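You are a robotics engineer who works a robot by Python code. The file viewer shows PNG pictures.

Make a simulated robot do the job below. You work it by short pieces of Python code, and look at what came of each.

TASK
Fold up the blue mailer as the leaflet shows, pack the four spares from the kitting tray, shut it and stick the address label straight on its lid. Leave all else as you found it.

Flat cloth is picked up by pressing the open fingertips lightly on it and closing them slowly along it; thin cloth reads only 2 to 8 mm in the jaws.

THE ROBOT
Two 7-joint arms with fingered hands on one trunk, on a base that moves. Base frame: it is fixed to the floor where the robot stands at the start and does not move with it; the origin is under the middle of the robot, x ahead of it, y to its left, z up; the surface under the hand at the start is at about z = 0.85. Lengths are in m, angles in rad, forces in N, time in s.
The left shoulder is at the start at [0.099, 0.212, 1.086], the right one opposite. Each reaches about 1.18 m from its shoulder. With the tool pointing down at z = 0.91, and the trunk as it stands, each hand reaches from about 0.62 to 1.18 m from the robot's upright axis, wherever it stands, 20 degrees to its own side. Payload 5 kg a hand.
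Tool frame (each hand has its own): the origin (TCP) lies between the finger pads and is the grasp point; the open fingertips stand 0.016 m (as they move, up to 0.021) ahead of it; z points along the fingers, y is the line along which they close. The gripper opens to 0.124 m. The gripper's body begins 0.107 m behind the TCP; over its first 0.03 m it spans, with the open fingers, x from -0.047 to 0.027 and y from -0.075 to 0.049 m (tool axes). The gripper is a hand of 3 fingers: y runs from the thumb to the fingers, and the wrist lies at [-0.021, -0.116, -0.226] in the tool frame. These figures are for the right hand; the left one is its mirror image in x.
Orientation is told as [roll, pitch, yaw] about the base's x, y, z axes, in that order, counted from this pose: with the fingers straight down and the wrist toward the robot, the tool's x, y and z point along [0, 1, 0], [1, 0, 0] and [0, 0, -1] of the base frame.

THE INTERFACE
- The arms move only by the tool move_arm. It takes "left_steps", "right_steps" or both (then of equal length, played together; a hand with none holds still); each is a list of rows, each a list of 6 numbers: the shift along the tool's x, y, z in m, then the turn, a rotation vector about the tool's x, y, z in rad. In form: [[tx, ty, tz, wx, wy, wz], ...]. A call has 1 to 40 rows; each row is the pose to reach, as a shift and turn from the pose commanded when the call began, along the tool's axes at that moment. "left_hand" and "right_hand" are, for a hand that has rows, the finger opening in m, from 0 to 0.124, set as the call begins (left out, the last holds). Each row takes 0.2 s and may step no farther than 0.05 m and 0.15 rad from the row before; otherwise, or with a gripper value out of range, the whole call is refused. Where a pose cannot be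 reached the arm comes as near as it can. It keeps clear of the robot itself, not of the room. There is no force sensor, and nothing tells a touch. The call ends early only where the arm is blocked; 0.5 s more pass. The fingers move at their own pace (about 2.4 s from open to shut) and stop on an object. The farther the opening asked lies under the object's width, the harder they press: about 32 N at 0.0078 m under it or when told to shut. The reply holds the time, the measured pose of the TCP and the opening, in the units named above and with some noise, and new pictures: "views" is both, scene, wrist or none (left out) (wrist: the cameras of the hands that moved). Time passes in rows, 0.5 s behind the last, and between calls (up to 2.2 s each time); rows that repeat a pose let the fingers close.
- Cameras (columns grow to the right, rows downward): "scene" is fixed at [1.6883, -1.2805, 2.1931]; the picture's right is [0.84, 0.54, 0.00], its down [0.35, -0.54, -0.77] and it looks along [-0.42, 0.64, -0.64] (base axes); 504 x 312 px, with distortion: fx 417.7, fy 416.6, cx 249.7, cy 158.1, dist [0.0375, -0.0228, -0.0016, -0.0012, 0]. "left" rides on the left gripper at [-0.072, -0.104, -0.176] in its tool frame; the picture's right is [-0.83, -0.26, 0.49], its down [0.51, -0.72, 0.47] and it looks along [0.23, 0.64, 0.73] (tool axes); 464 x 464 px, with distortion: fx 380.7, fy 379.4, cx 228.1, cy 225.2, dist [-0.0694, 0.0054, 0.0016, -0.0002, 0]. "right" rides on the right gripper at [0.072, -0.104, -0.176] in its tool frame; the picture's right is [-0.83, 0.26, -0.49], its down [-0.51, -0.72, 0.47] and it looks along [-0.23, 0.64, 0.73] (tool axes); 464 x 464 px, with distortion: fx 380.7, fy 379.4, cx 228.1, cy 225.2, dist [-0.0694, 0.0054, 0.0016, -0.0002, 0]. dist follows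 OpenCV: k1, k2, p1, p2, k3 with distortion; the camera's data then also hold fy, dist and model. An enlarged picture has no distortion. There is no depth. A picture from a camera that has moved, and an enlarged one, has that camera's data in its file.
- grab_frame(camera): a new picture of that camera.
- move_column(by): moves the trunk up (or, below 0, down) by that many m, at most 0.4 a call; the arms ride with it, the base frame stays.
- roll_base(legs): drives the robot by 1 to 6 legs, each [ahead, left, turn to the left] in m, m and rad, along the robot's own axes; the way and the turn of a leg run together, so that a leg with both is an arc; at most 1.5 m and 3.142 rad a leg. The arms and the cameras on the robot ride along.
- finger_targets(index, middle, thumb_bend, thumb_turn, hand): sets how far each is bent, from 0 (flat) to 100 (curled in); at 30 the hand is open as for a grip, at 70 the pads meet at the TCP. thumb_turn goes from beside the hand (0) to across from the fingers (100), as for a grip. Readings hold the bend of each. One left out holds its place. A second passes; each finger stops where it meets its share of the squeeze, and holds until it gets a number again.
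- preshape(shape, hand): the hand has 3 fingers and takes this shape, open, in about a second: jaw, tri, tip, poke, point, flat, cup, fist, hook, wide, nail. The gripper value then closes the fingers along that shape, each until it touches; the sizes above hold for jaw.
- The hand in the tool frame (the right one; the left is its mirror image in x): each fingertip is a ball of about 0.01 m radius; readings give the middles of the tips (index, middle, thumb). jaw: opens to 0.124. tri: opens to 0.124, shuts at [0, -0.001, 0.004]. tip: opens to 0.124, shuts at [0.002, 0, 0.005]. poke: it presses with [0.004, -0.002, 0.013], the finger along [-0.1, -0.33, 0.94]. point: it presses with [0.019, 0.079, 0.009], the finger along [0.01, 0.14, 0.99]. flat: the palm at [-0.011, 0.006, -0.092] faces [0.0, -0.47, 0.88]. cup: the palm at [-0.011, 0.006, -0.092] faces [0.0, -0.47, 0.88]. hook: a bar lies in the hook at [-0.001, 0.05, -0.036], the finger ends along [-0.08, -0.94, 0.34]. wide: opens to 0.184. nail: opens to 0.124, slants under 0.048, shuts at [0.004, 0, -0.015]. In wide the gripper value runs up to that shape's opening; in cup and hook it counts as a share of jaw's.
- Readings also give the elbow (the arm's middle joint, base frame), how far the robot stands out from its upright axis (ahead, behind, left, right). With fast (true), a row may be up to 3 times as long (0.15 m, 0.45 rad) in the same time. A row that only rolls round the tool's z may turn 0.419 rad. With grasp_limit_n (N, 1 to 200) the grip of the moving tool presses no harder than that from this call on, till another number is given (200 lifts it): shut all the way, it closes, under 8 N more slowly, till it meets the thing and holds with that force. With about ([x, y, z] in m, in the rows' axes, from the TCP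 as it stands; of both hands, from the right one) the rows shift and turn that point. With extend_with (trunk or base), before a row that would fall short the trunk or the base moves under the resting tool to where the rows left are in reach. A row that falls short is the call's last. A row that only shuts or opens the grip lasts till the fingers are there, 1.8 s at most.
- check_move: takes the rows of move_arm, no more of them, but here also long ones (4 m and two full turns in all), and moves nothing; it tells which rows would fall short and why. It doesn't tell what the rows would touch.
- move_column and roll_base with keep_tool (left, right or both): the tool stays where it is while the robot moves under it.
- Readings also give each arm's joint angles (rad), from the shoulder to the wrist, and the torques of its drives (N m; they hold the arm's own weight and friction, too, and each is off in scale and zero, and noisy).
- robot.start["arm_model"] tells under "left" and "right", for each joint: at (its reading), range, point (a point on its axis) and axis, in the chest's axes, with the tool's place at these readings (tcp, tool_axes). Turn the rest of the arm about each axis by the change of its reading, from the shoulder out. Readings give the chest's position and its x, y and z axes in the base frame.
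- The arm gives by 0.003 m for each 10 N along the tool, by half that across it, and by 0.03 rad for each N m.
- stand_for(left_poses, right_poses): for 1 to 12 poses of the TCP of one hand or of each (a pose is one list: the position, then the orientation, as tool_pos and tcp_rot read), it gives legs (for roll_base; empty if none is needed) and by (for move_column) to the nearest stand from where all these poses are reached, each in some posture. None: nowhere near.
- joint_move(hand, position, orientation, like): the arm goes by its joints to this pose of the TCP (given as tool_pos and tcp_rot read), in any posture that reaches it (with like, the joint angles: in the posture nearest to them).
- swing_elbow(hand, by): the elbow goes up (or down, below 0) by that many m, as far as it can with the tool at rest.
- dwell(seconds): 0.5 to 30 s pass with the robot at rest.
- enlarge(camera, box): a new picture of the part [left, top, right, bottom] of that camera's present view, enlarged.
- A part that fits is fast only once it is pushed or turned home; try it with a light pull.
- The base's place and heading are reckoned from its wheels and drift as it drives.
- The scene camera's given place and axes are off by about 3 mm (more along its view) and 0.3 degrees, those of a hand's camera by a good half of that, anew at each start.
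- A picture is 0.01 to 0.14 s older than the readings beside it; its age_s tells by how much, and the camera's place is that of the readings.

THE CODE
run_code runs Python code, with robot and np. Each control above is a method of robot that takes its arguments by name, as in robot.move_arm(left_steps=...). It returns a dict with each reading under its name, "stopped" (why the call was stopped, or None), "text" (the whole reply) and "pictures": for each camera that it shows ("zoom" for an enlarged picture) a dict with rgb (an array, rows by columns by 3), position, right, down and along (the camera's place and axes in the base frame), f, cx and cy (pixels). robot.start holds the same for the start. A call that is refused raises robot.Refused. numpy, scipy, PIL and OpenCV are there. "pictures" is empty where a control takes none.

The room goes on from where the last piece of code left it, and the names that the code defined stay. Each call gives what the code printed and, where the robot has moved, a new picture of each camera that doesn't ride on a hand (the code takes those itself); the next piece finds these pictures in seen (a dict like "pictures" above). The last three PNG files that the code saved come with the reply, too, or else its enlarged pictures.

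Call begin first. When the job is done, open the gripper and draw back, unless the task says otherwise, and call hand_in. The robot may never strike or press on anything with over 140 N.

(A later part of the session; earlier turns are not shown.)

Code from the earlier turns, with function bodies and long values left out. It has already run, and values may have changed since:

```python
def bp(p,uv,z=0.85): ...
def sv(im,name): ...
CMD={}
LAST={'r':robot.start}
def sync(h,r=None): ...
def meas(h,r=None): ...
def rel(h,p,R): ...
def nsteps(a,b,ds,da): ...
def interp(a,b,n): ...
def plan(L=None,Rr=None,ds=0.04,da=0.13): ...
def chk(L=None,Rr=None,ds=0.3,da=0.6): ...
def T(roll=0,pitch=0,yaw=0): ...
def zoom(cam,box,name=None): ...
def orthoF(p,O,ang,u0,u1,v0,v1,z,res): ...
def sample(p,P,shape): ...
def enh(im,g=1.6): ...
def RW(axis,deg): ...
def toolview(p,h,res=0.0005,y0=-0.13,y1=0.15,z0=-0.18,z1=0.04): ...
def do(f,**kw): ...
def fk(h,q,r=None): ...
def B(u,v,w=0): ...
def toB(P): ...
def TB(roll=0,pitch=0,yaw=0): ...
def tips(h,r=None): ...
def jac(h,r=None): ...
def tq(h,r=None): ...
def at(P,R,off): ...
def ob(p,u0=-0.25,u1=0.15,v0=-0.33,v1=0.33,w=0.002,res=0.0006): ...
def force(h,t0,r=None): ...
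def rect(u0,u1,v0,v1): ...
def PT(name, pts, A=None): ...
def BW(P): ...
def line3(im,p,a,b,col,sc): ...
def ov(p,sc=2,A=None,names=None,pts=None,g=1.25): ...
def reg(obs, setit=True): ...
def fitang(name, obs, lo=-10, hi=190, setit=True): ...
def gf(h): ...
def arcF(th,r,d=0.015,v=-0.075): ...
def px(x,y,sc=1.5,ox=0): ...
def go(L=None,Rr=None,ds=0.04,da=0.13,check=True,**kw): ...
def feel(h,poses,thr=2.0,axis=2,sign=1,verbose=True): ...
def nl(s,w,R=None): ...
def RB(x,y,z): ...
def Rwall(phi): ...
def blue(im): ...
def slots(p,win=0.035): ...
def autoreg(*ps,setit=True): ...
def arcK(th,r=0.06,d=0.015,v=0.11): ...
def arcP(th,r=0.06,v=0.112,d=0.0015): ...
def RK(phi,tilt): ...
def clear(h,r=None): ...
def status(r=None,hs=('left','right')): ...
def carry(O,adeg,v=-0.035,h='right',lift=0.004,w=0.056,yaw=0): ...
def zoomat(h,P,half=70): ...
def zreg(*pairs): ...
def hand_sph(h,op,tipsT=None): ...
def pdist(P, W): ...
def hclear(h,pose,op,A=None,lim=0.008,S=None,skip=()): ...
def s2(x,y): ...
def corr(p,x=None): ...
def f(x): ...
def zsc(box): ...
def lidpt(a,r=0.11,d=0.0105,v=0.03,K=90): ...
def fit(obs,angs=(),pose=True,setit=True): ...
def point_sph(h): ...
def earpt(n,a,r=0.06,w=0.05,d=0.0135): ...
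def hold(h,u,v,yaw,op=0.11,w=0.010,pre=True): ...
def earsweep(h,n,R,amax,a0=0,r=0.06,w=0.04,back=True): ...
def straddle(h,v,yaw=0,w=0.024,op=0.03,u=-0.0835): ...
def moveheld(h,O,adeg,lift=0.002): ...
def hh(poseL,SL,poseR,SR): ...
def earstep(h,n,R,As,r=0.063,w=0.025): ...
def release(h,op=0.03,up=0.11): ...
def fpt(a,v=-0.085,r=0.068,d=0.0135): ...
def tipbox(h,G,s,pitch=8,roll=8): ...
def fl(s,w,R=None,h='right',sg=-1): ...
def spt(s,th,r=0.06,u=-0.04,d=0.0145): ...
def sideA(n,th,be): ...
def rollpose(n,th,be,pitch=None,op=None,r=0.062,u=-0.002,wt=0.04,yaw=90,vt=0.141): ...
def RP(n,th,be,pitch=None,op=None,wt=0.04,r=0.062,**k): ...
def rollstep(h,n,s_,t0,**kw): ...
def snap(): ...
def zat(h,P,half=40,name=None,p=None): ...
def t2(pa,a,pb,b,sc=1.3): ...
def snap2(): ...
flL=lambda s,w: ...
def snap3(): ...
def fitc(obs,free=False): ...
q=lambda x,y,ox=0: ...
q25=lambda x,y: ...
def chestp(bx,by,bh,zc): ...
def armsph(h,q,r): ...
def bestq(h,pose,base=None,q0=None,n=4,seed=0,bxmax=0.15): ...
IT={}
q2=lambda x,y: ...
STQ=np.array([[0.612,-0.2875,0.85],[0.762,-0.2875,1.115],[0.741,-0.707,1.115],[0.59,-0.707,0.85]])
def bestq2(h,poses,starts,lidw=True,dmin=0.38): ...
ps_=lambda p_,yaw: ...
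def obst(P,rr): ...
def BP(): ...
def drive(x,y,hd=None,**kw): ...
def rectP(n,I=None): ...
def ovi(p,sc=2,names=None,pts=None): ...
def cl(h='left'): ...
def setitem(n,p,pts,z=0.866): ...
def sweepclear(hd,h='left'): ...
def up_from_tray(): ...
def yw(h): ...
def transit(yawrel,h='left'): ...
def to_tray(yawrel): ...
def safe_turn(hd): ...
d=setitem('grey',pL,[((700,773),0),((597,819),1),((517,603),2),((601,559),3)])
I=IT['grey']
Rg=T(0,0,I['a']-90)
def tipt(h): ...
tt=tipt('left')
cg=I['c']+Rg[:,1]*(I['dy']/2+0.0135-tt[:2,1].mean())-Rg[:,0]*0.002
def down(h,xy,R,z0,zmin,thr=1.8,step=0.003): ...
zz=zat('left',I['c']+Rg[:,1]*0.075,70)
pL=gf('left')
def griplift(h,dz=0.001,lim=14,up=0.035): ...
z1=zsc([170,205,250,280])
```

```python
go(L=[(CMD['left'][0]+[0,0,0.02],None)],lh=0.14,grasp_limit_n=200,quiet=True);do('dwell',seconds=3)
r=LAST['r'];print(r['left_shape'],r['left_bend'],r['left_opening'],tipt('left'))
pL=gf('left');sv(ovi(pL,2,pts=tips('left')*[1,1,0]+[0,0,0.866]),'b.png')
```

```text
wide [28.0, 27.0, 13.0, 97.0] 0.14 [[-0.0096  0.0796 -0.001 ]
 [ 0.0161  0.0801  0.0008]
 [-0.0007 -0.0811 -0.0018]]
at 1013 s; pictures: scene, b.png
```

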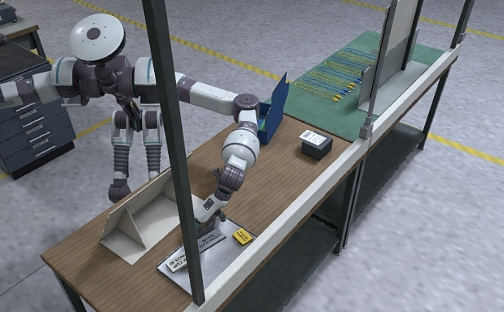

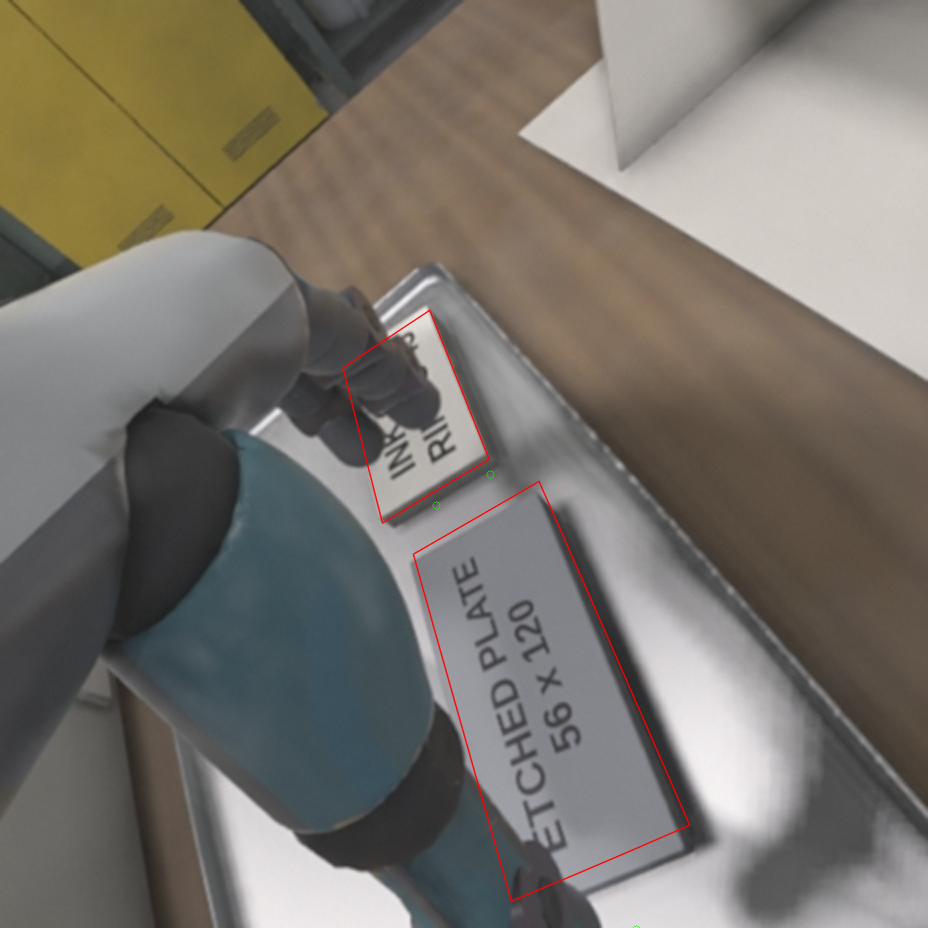

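```python
setitem('grey',pL,[((684,845),0),((412,563),2),((536,492),3)])
I=IT['grey'];Rg=T(0,-0.8,I['a']-90)
cg=I['c']-Rg[:,0]*0.002
zg=down('left',cg,Rg,0.873,0.858)
go(L=[(np.r_[cg[:2],zg+0.001],Rg)],quiet=True)
go(L=[(None,None)],lh=0.120,grasp_limit_n=8,quiet=True);r=do('dwell',seconds=1.5);print(r['left_opening'],tips('left')[:,2],(meas('left')[0]-CMD['left'][0])*1000)
zz_=meas('left')[0][2]
go(L=[(np.r_[1.0,-0.478,zz_+0.0005],Rg),(np.r_[1.008,-0.490,zz_+0.0005],T(0,-0.8,-145))],ds=0.006,da=0.05);print(cl())
pL=gf('left');sv(ovi(pL,1.5),'b.png')
z1=zsc([170,205,250,280]);sv(ov(z1,1.5,names=[],g=1.0),'a.png')
```

```text
grey [ 0.9596 -0.4676  0.866 ] -17.8 shift [0.0038 0.0028] res [-0.1 -0.   0.5 -0.4 -0.4  0.4]
0.87 0.8 [0.8725 0.8707 0.8719] [-0.3  1.4  2. ]
0.867 0.8 [0.8695 0.8677 0.8689] [0.5 1.  1.5]
0.864 0.9 [0.8666 0.8648 0.866 ] [-0.4 -1.3  0.1]
0.861 2.6 [0.866  0.8649 0.8639] [ 2.1 -1.4  4. ]
0.1158 [0.8643 0.8639 0.8644] [-1.7569 -2.7693  2.5   ]
left pos [ 1.0066 -0.4915  0.8686] rpy [ 0.003 -0.012 -2.53 ] open 0.1205 err [-1.4 -1.5  1. ] ang 0.004 q [1.922, 0.866, -1.393, 0.75, 2.119, -1.569, -1.682] elb [0.8037, -0.1234, 1.125]
  clearance (table,stand) [('left', 0.135, 0.085)]
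{'stand': 0.087, 'post': 0.163, 'rail': 0.036, 'lid': 0.224, 'table': 0.121}
at 1025 s; pictures: scene, b.png, a.png
```

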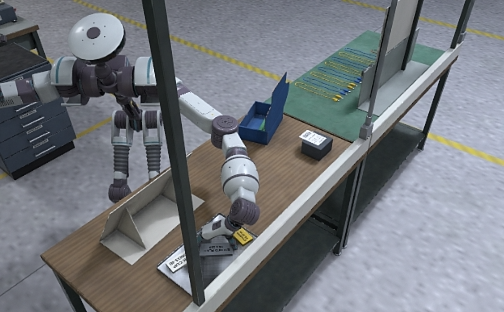

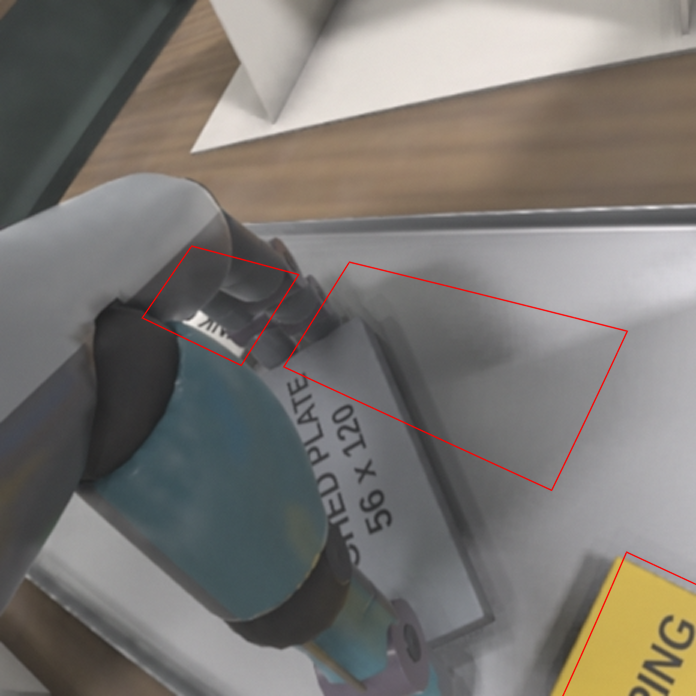

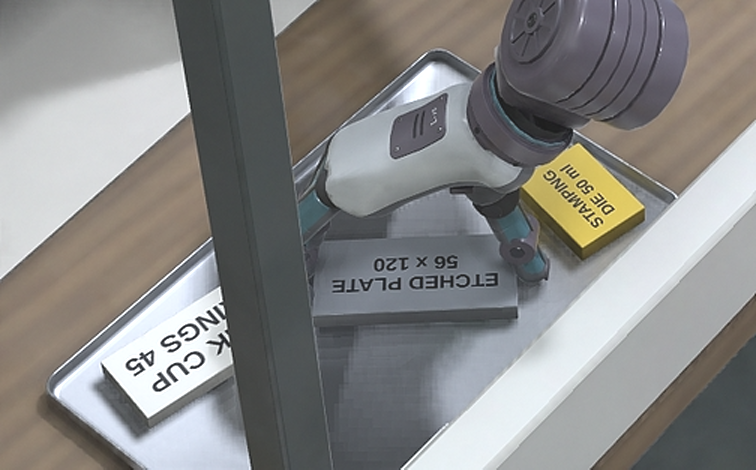

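```python
go(L=[(None,None)],lh=0.135,grasp_limit_n=200,quiet=True);do('dwell',seconds=0.5)
go(L=[(CMD['left'][0]+[0,0,0.03],None),(np.array([1.0,-0.48,1.0]),T(0,0,-120))],ds=0.015,quiet=True)
r=do('preshape',shape='jaw',hand='left')
IT['grey']['c']=np.array([1.008,-0.491,0.866]);IT['grey']['a']=-55
go(L=[(np.array([1.0,-0.48,1.0]),T(0,0,-55))],lh=0.078);print(cl(),LAST['r']['left_bend'])
pL=gf('left');sv(ovi(pL,2),'b.png')
```

```text
left pos [ 1.0007 -0.4803  1.0004] rpy [-0.002  0.    -0.955] open 0.0782 err [ 0.7 -0.3  0.4] ang 0.005 q [2.173, 1.236, -1.564, 1.571, 1.335, -1.037, 0.436] elb [0.8097, 0.0472, 1.198]
  clearance (table,stand) [('left', 0.267, 0.122)]
{'stand': 0.112, 'post': 0.216, 'rail': 0.178, 'lid': 0.108, 'table': 0.253} [45.0, 45.0, 45.0, 99.0]
at 1037 s; pictures: scene, b.png
```

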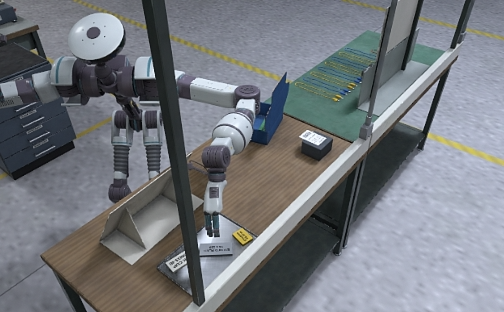

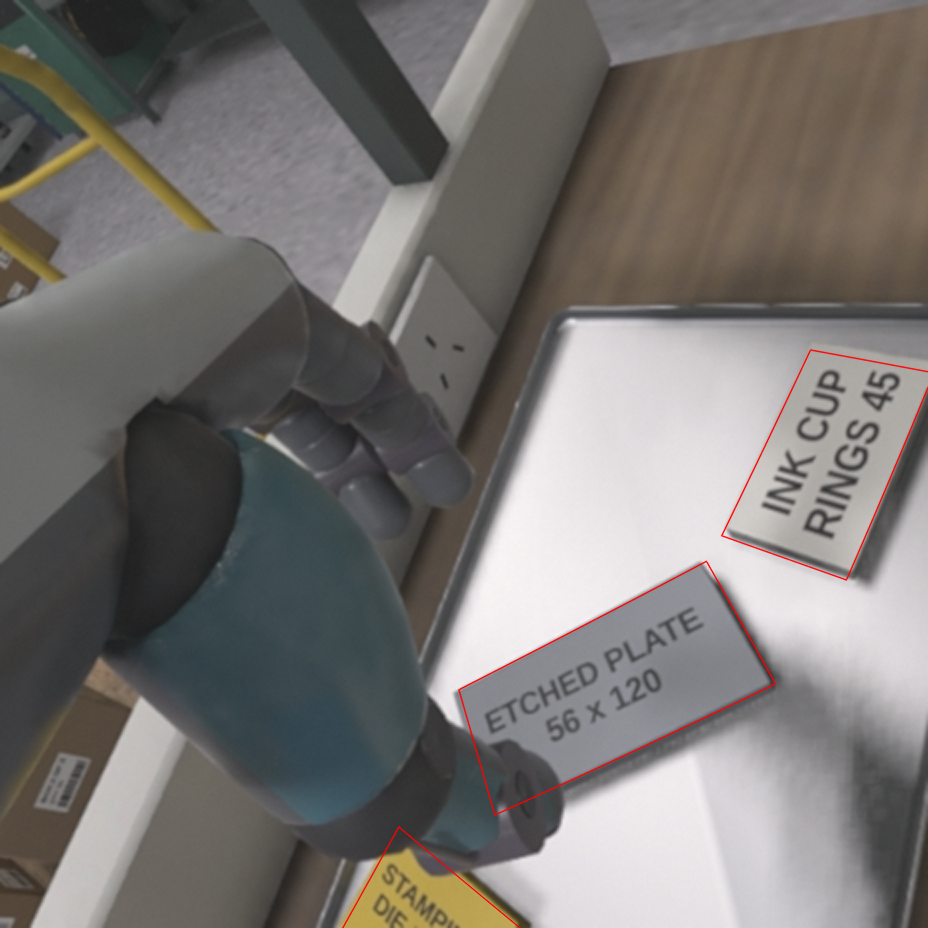

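```python
setitem('grey',pL,[((457,693),1),((702,563),2),((772,682),3)])
I=IT['grey'];Rg=T(0,-1.8,I['a'])
cg=I['c']-Rg[:,0]*0.002
go(L=[(np.r_[cg[:2],0.91],Rg)],lh=0.070,ds=0.02,quiet=True);print(cl())
zg=down('left',cg,Rg,0.877,0.86)
griplift('left',-0.001,lim=18,up=0.025)
z1=zsc([170,205,250,280]);sv(ov(z1,1.5,names=[],g=1.0),'b.png')
```

```text
grey [ 1.0087 -0.49    0.866 ] -54.2 shift [0.0007 0.001 ] res [ 0.3  0.2  0.  -0.6 -0.3  0.4]
{'stand': 0.095, 'post': 0.207, 'rail': 0.124, 'lid': 0.096, 'table': 0.162}
0.874 0.5 [0.8707 0.8712 0.8693] [-2.8  3.7  1.8]
0.871 0.3 [0.8675 0.868  0.8661] [-1.8  3.3  1.7]
0.868 3.0 [0.8671 0.8676 0.8659] [-1.8  3.7  5.1]
0.0519 [0.8671 0.8669 0.8666] [-0.6889 -0.62    1.    ]
0.052
at 1049 s; pictures: scene, a.png, b.png
```

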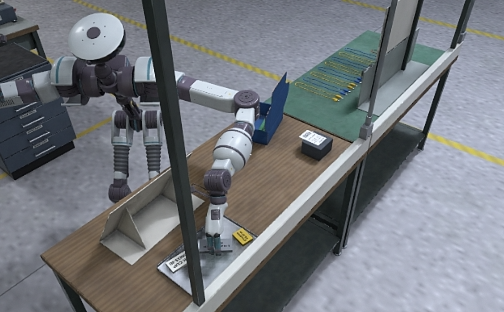

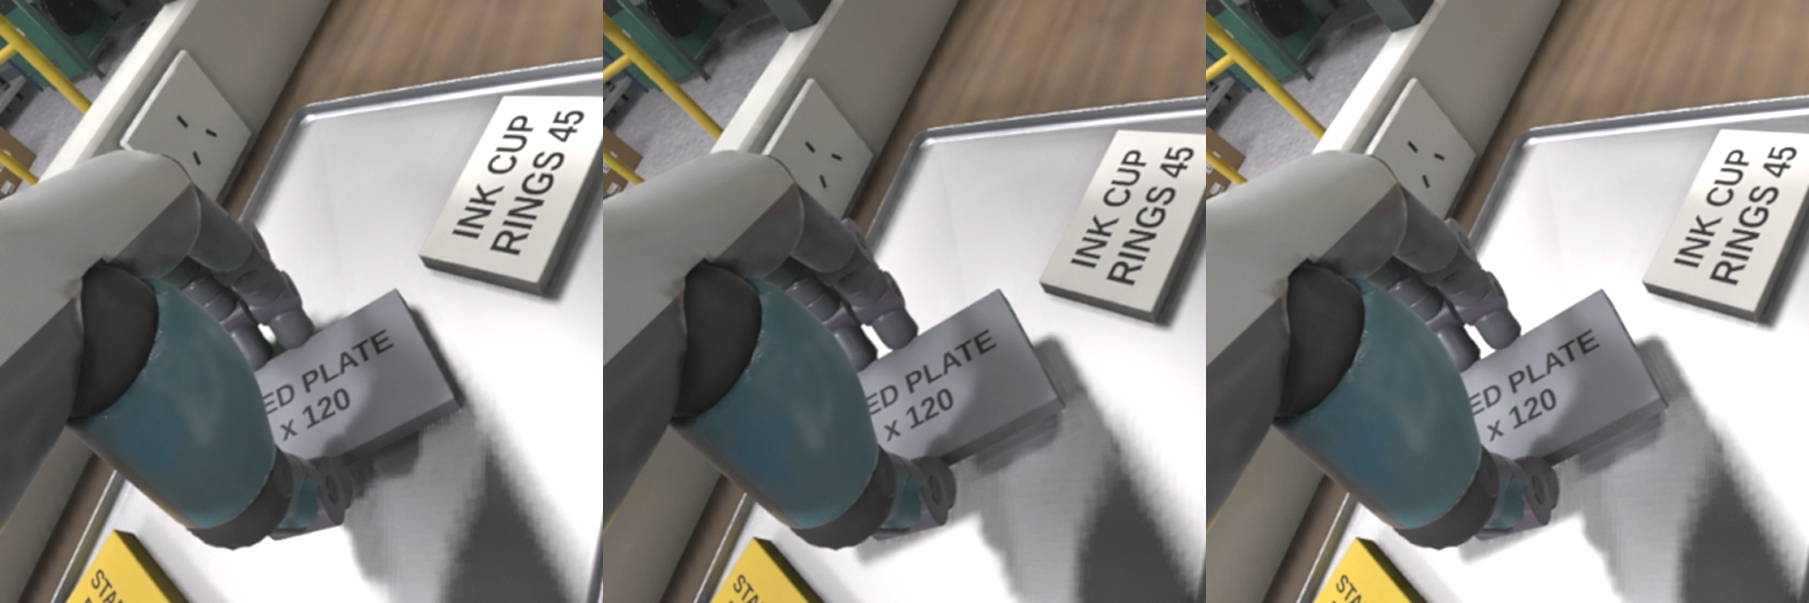

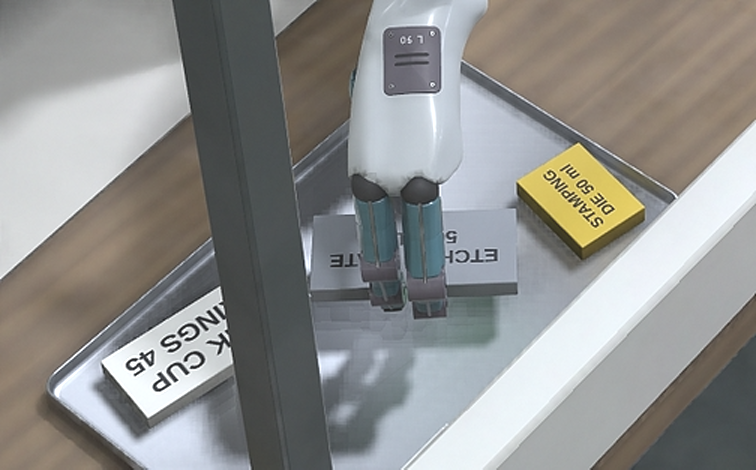

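```python
def jiggle(h='left'):
    k='Rr' if h=='right' else 'L';P=CMD[h][0];R=CMD[h][1];p0=gf(h);o0=LAST['r'][h+'_opening']
    go(**{k:[(P+[0,0,0.03],R),(P,R),(P+R[:,0]*0.02,R),(P-R[:,0]*0.01,R),(P+[0,0,0.03],R),(P,R)]},ds=0.04,quiet=True)
    r=do('dwell',seconds=1);p1=gf(h);print(o0,r[h+'_opening'])
    sv(np.hstack([ov(p,1.3,names=[],g=1.1) for p in(p0,p1)]),'a.png');return abs(o0-r[h+'_opening'])<0.003
ok=jiggle()
def to_box():
    go(L=[(np.r_[CMD['left'][0][:2],1.05],None)],ds=0.02,quiet=True);print(cl())
    go(L=[(np.array([0.96,-0.44,1.22]),None),transit(5)],ds=0.025,da=0.08,quiet=True);print(cl())
    safe_turn(0.17)
    go(L=[(B(-0.04,0.03,0.42),TB(0,0,0))],ds=0.025,da=0.08);print(LAST['r']['left_opening'])
if ok:
    to_box();pL=gf('left');sv(ov(pL,2),'b.png')
```

```text
0.052 0.0
at 1052 s; pictures: scene, a.png
```

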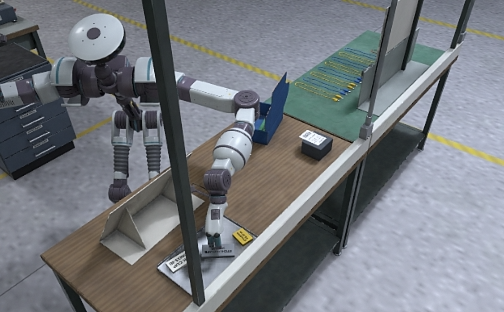

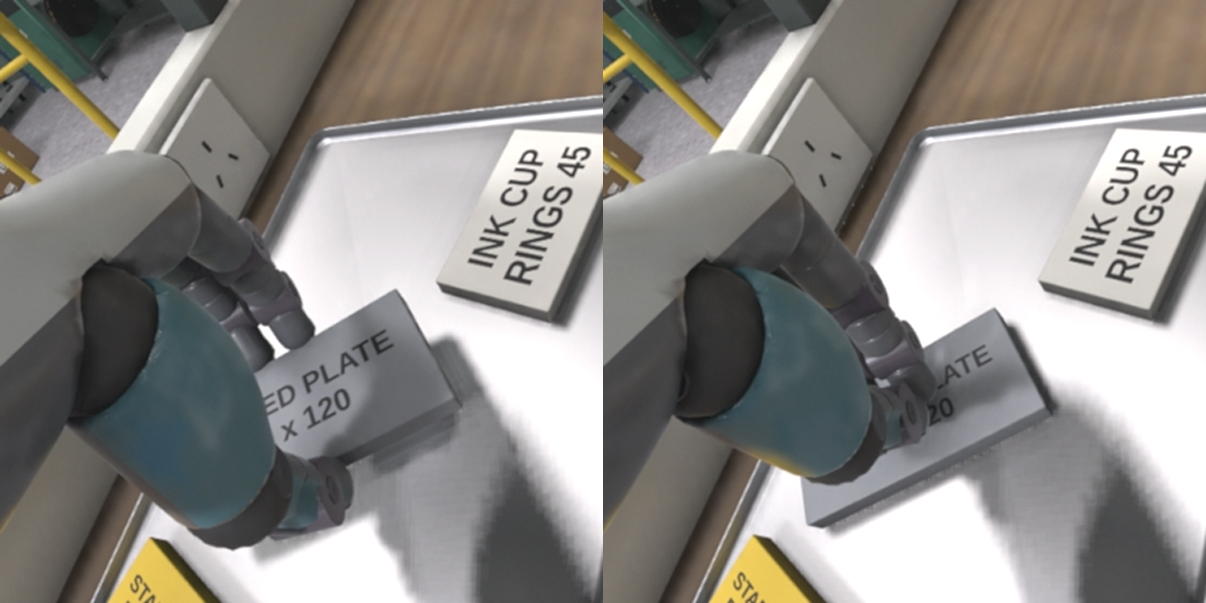

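```python
go(L=[(CMD['left'][0]+[0,0,0.05],None),(np.array([0.965,-0.40,1.0]),T(0,0,-70))],lh=0.07,grasp_limit_n=200,ds=0.025);print(cl())
do('dwell',seconds=1)
pL=gf('left');sv(ovi(pL,2),'b.png')
z1=zsc([170,205,250,280]);sv(ov(z1,1.5,names=[],g=1.0),'a.png')
```

```text
left pos [ 0.9645 -0.3987  1.0002] rpy [ 0.002 -0.001 -1.221] open 0.0679 err [-0.5  1.3  0.2] ang 0.002 q [2.147, 1.415, -1.52, 1.714, 1.532, -1.009, 0.084] elb [0.7889, 0.1297, 1.1911]
  clearance (table,stand) [('left', 0.268, 0.141)]
{'stand': 0.089, 'post': 0.302, 'rail': 0.207, 'lid': 0.047, 'table': 0.254}
at 1056 s; pictures: scene, b.png, a.png
```

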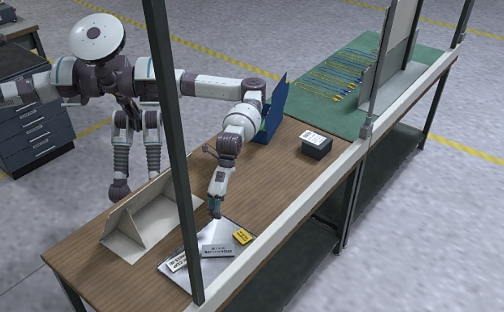

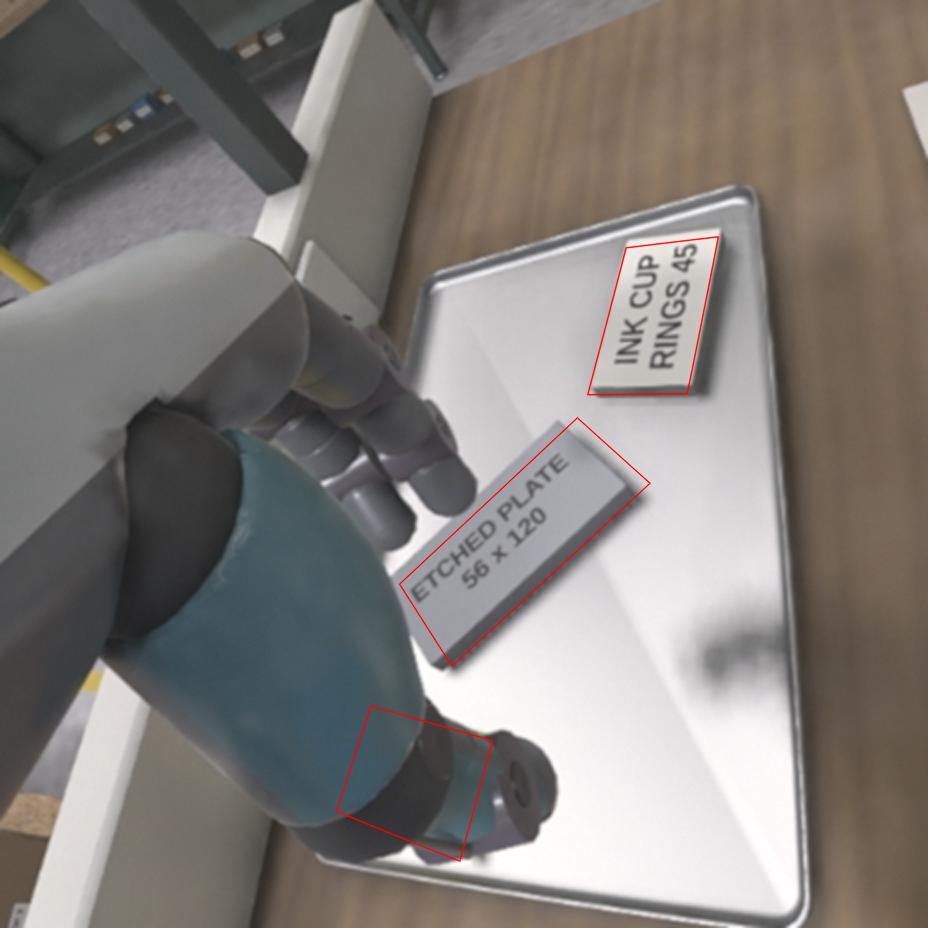

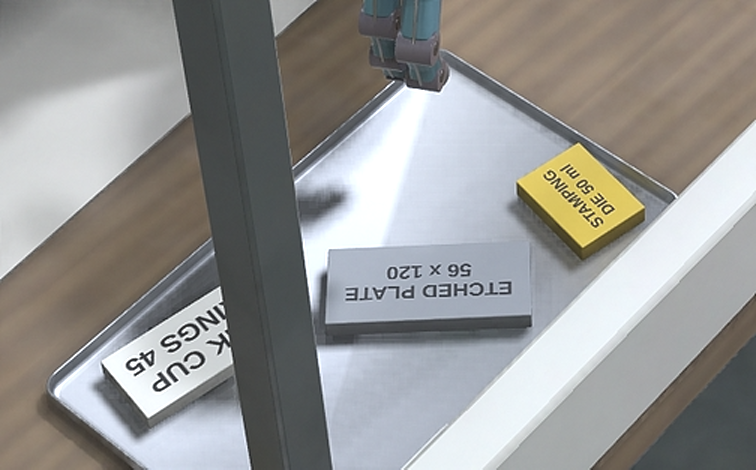

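```python
for n,pp in[('back',(420,297)),('back',(405,372)),('near',(757,210)),('near',(807,890)),('left',(340,866)),('left',(760,926)),('right',(445,268)),('right',(730,186))]:print(n,bp(pL,q2(*pp),0.861)[:2])
setitem('grey',pL,[((436,657),0),((559,421),2),((630,486),3)])
d=setitem('white',pL,[((691,386),0),((593,386),1),((627,240),2),((720,229),3)])
I=IT['grey'];Rg=T(0,-1.0,I['a'])
cg=I['c']-Rg[:,0]*0.002
go(L=[(np.r_[cg[:2],0.96],Rg),(np.r_[cg[:2],0.90],Rg)],lh=0.070,ds=0.02,quiet=True);print(cl())
zg=down('left',cg,Rg,0.877,0.86)
go(L=[(None,None)],lh=0.0,grasp_limit_n=14,quiet=True);r=do('dwell',seconds=1);print(r['left_opening'],tips('left'),(meas('left')[0]-CMD['left'][0])*1000)
zz=zat('left',CMD['left'][0]+Rg[:,1]*0.025,45);sv(ov(zz,2,names=[],g=1.2),'a.png')
```

```text
back [ 1.0827 -0.6852]
back [ 1.0895 -0.6235]
near [ 0.8657 -0.6574]
near [ 0.9006 -0.3359]
left [ 1.1016 -0.3427]
left [ 0.9179 -0.3247]
right [ 1.0641 -0.7039]
right [ 0.8762 -0.683 ]
grey [ 1.0182 -0.4925  0.866 ] -55.1 shift [ 0.0095 -0.0025] res [ 1.5  2.1 -1.4 -1.2 -0.1 -0.9]
white [ 0.9255 -0.6076  0.866 ] -16.5 shift [-0.0023 -0.0045] res [-0.3 -1.1  0.7  0.2 -0.4  1.   0.  -0.1]
{'stand': 0.1, 'post': 0.197, 'rail': 0.109, 'lid': 0.106, 'table': 0.15}
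0.874 -1.9 [0.8679 0.8671 0.8683] [-0.4 -1.6 -0.8]
0.871 0.6 [0.8674 0.8666 0.8678] [ 0.8 -2.  -0.5]
0.868 2.4 [0.8662 0.8654 0.8666] [-1.7 -0.1  5. ]
0.0513 [[ 1.0287 -0.5291  0.8644]
 [ 1.0485 -0.5151  0.8648]
 [ 0.9944 -0.4632  0.8651]] [-1.1398 -0.641   1.3   ]
at 1063 s; pictures: scene, a.png
```

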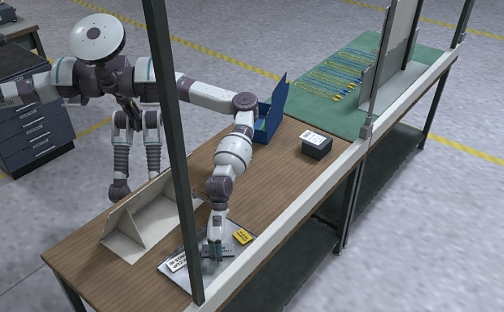

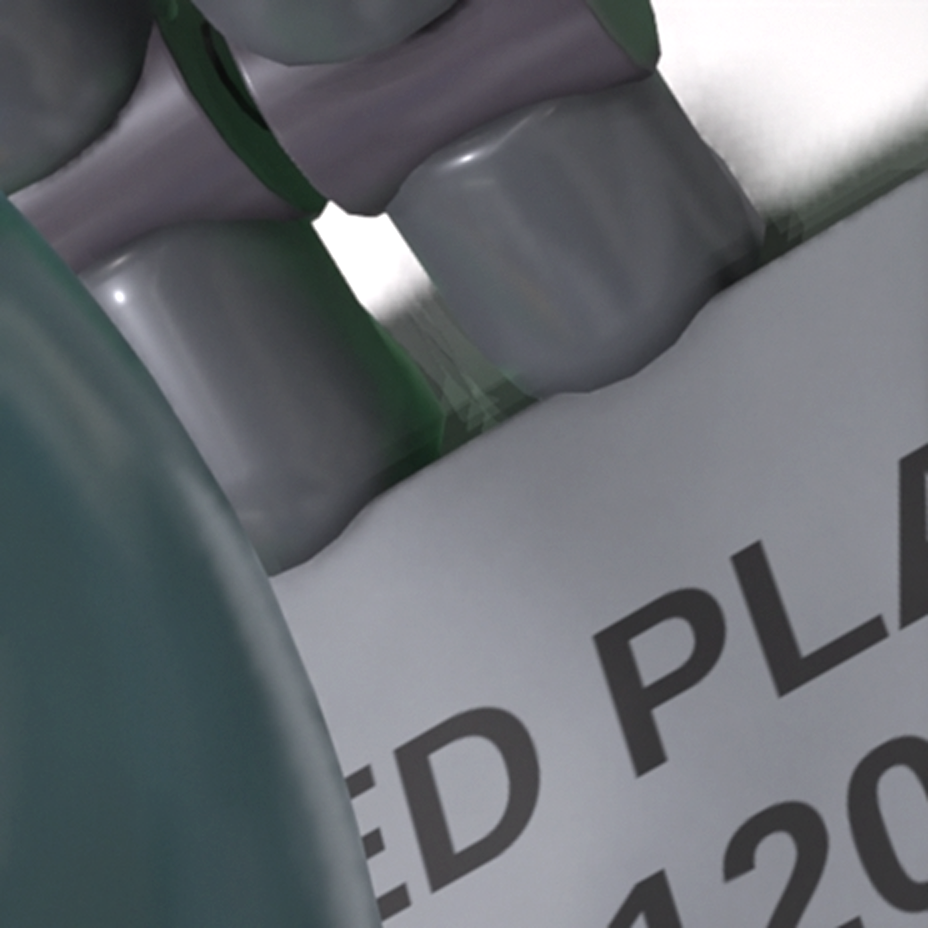

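```python
def rimx(y): return 1.0895+0.11*(y+0.6235)+RD[0]
RD=np.zeros(2)
def ramp(y,d,op,lift=0.013):
    z0=meas('left')[0][2];Rr_=T(0,-1.0,-96.3);c=np.array([rimx(y),y])-d*Rr_[:2,0]
    go(L=[(np.r_[CMD['left'][0][:2],z0+lift],None)],ds=0.004,quiet=True)
    go(L=[(np.r_[c-0.025*Rr_[:2,0],z0+lift],Rr_),(np.r_[c,z0+lift],Rr_),(np.r_[c,z0+0.007],Rr_)],ds=0.005,da=0.05,quiet=True)
    print('held',LAST['r']['left_opening'],cl())
    go(L=[(None,None)],lh=op,grasp_limit_n=200,quiet=True);do('dwell',seconds=0.5)
    return z0,c,Rr_
z0,c_,Rr_=ramp(-0.51,0.04,0.072)
pL=gf('left');sv(ovi(pL,1.5,names=['white']),'b.png')
z1=zsc([170,205,250,280]);sv(ov(z1,1.5,names=[],g=1.0),'a.png')
```

```text
held 0.0509 {'stand': 0.136, 'post': 0.167, 'rail': 0.032, 'lid': 0.151, 'table': 0.129}
at 1071 s; pictures: scene, b.png, a.png
```

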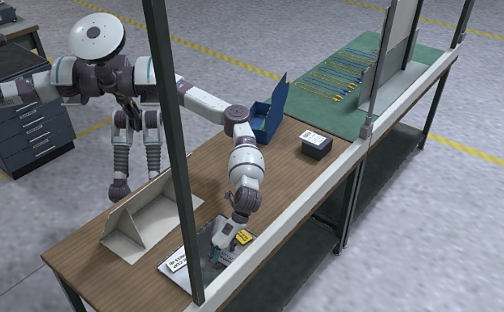

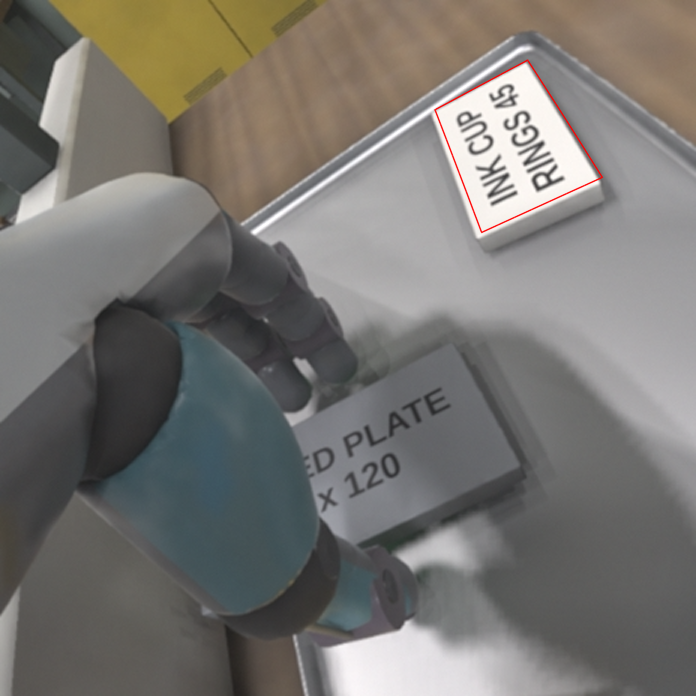

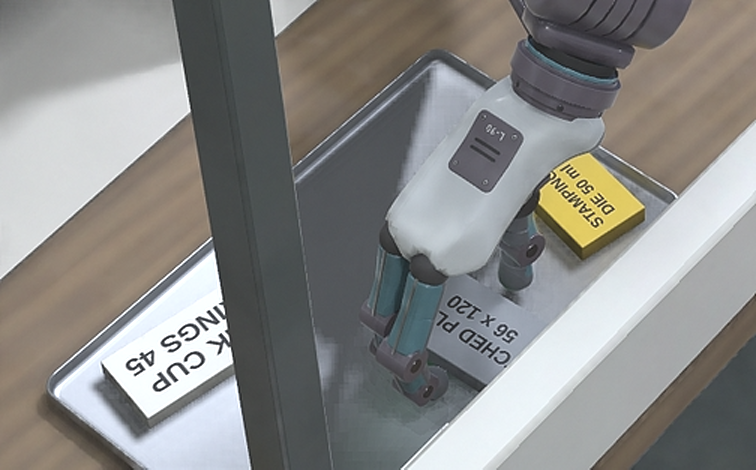

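```python
zg=down('left',c_,Rr_,z0+0.003,0.86)
go(L=[(None,None)],lh=0.0,grasp_limit_n=22,quiet=True);r=do('dwell',seconds=1);print(r['left_opening'],tipt('left'),(meas('left')[0]-CMD['left'][0])*1000)
zz=zat('left',CMD['left'][0]+Rr_[:,1]*0.025,45)
go(L=[(CMD['left'][0]+[0,0,0.018],None),(CMD['left'][0]+[-0.04,0,0.018],None)],ds=0.006,quiet=True)
def jiggle(h='left',a=0.012):
    k='Rr' if h=='right' else 'L';P=CMD[h][0];R=CMD[h][1];p0=gf(h);o0=LAST['r'][h+'_opening']
    go(**{k:[(P+[0,0,a],R),(P,R),(P+R[:,0]*a,R),(P-R[:,0]*a,R),(P+R[:,1]*a,R),(P+[0,0,a],R),(P,R)]},ds=0.04,quiet=True)
    r=do('dwell',seconds=1);p1=gf(h);print(o0,r[h+'_opening'])
    sv(np.hstack([ov(p,1.3,names=[],g=1.1) for p in(zz,p0,p1)]),'a.png');return abs(o0-r[h+'_opening'])<0.003
ok=jiggle()
```

```text
0.8693 0.9 [0.8662 0.8667 0.8666] [ 2.9 -1.9  0.5]
0.8663 4.0 [0.8659 0.8665 0.8662] [ 2.6 -0.4  6.4]
0.0593 [[-0.0087  0.0388  0.0052]
 [ 0.0151  0.0392  0.0043]
 [-0.0004 -0.041   0.0045]] [-1.0266 -0.3894  3.5   ]
0.0504 0.0504
at 1083 s; pictures: scene, a.png
```

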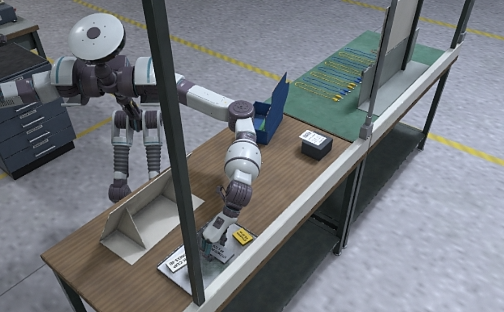

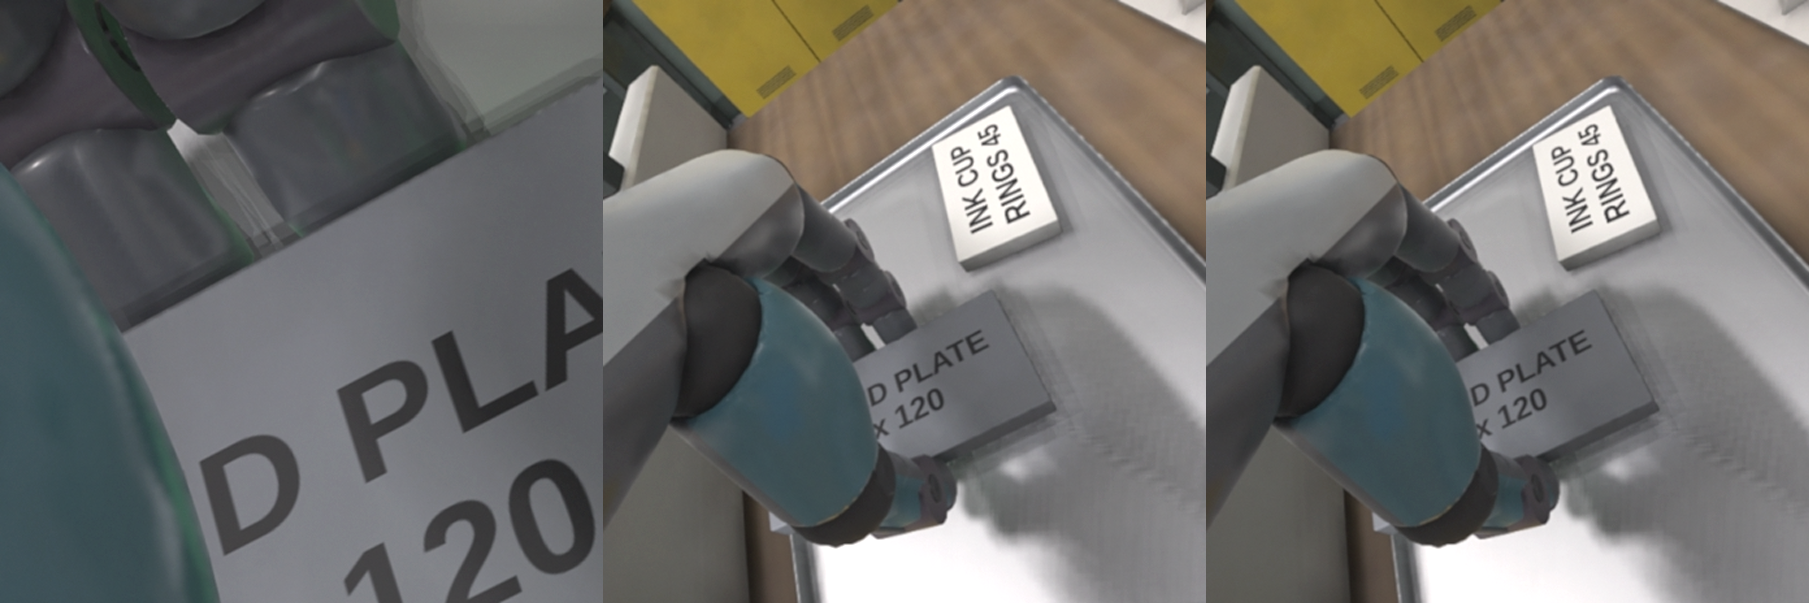

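```python
def to_box():
    go(L=[(np.r_[CMD['left'][0][:2],1.05],None)],ds=0.012,quiet=True);print(cl())
    go(L=[(np.array([0.96,-0.44,1.22]),T(0,0,-75)),transit(5)],ds=0.018,da=0.06,quiet=True);print(cl())
    safe_turn(0.17)
    go(L=[(B(-0.04,0.03,0.42),TB(0,0,0))],ds=0.018,da=0.06);print(LAST['r']['left_opening'])
to_box();pL=gf('left');sv(ov(pL,2),'b.png')
```

```text
{'stand': 0.165, 'post': 0.18, 'rail': 0.165, 'lid': 0.159, 'table': 0.278}
{'stand': 0.262, 'post': 0.471, 'rail': 0.452, 'lid': 0.131, 'table': 0.303}
{'stand': 0.262, 'post': 0.471, 'rail': 0.452, 'lid': 0.081, 'table': 0.303} [0.7923, 0.0844, 1.2925]
base [0.1176, -0.084, 0.16] None [0.66, 0.275, 0.742, 0.742]
left pos [0.6601 0.3353 1.2696] rpy [0.008 0.001 0.245] open 0.0501 err [ 1.3111  2.027  -0.4   ] ang 0.009 q [2.553, 1.22, -1.335, 2.103, 1.501, -1.691, 0.935] elb [0.2664, 0.6, 1.2836]
  clearance (table,stand) [('left', 0.461, 0.677)]
0.0501
at 1097 s; pictures: scene, b.png
```

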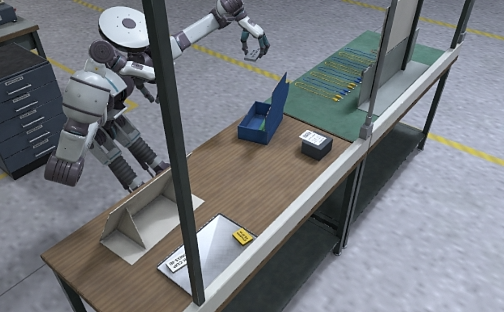

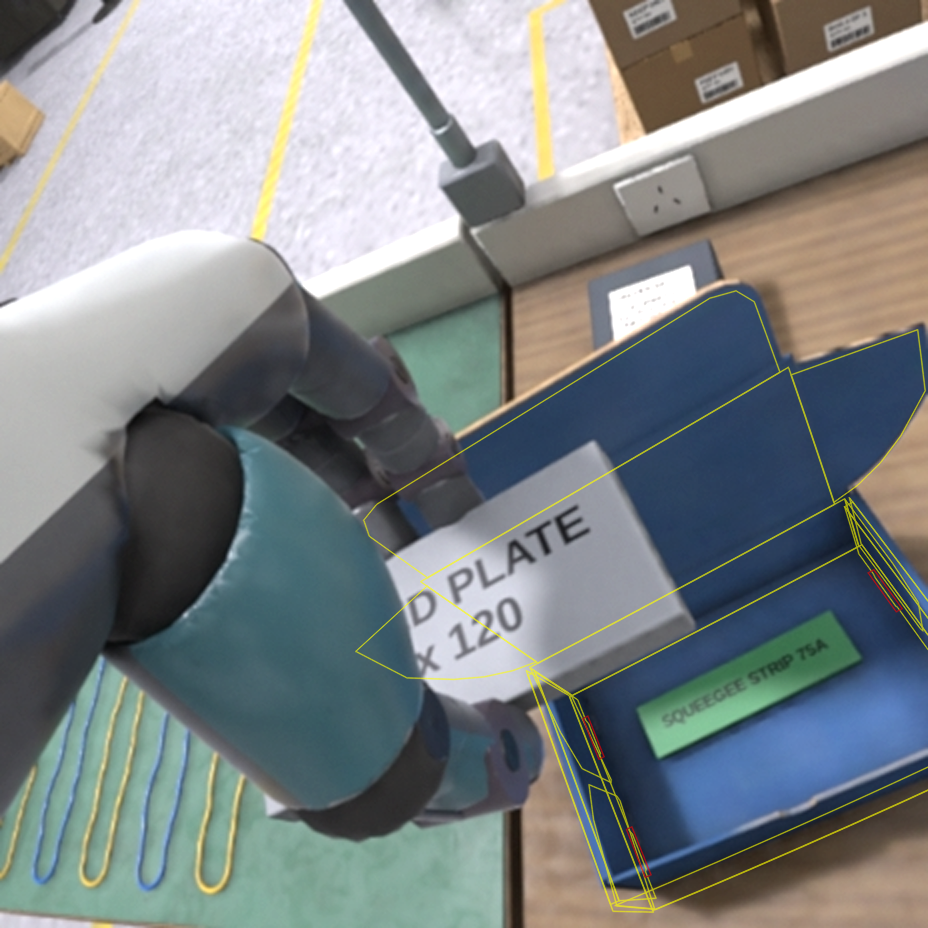

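```python
fitc([(pL,q2(856,490),(1,-1,1)),(pL,q2(607,883),(-1,1,1))])
print(toB(np.array([bp(pL,q2(*x),0.866) for x in[(658,758),(637,711),(832,610),(861,657)]])))
go(L=[(np.array([0.70,0.61,1.15]),TB(0,0,0)),(np.array([0.70,0.62,0.93]),None)],ds=0.018)
chk(Rr=[(np.array([0.6,0.0,1.2]),T(0,0,30)),(B(-0.088,0,0.16),TB(0,0,0)),(B(-0.088,0,0.018),None),(B(-0.044,0,0.018),None)])
go(Rr=[(np.array([0.6,0.0,1.2]),T(0,0,30)),(B(-0.088,0.004,0.16),TB(0,0,0))],rh=0.124,ds=0.03)
pR=gf('right');sv(ov(pR,2,pts=tips('right')*[1,1,0]+[0,0,0.866]),'b.png')
```

```text
O [0.7153 0.3121] a 11.89 [0.1285 0.0825] res [1.6 1.5]
[[-0.0079  0.0824  0.016 ]
 [ 0.0295  0.0841  0.016 ]
 [ 0.0379 -0.0765  0.016 ]
 [-0.     -0.0769  0.016 ]]
left pos [0.7002 0.6225 0.9307] rpy [-0.002 -0.005  0.208] open 0.0501 err [0.2 2.5 0.7] ang 0.005 q [1.951, 1.534, -1.496, 1.777, 1.321, -0.88, 0.38] elb [0.1393, 0.62, 1.1889]
  clearance (table,stand) [('left', 0.195, 0.756)]
every row is in reach
right fingertips at the last pose, as now bent (base frame): [[0.683, 0.313, 0.861], [0.688, 0.29, 0.862], [0.66, 0.3, 0.863]]
right pos [0.6297 0.2998 1.0095] rpy [0.    0.001 0.21 ] open 0.1234 err [ 1.3057  1.9103 -0.5   ] ang 0.003 q [2.208, -0.026, -1.571, 1.862, 1.047, -1.7, 1.805] elb [0.6898, -0.1567, 1.2465]
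  clearance (table,stand) [('right', 0.275, 0.145)]
at 1109 s; pictures: scene, b.png
```

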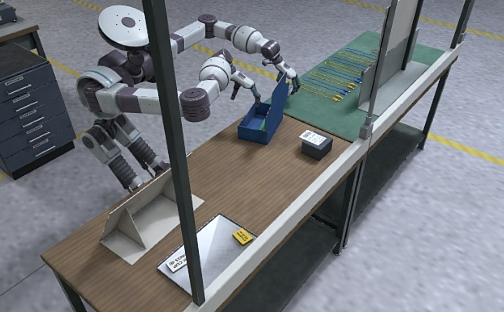

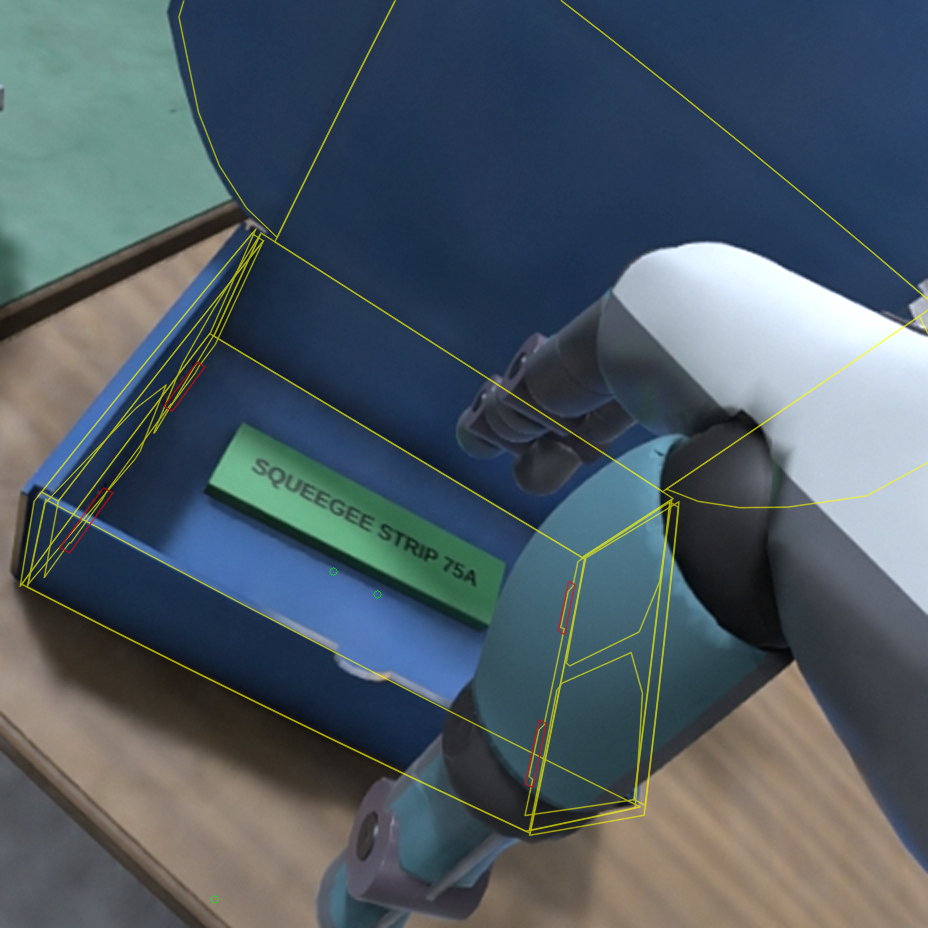

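```python
R0=TB(0,0,1.5)
go(Rr=[(B(-0.092,0.009,0.04),R0),(B(-0.092,0.009,0.0205),R0)],ds=0.012,quiet=True);print(toB(tips('right')))
t0=tq('right')
go(Rr=[(B(-0.046,0.009,0.0205),R0)],ds=0.006);print(toB(tips('right')),-force('right',t0).round(1))
go(Rr=[(B(-0.065,0.009,0.025),R0),(B(-0.08,0.009,0.17),R0)],ds=0.02,quiet=True)
pR=gf('right');sv(ov(pR,2),'b.png')
```

```text
[[-0.0239  0.0367  0.0135]
 [-0.0175  0.0129  0.0134]
 [-0.1606 -0.008   0.017 ]]
right pos [0.6683 0.3118 0.8688] rpy [-0.003  0.003  0.233] open 0.124 err [-0.1639  0.3668 -1.7   ] ang 0.233 q [1.934, -0.019, -1.634, 1.754, 0.757, -1.632, 1.693] elb [0.6857, -0.1591, 1.1148]
  clearance (table,stand) [('right', 0.135, 0.091)]
[[ 0.0209  0.0362  0.0138]
 [ 0.0278  0.0121  0.0134]
 [-0.1164 -0.0101  0.0176]] [-1.7  0.1 -2.7]
at 1116 s; pictures: scene, b.png
```

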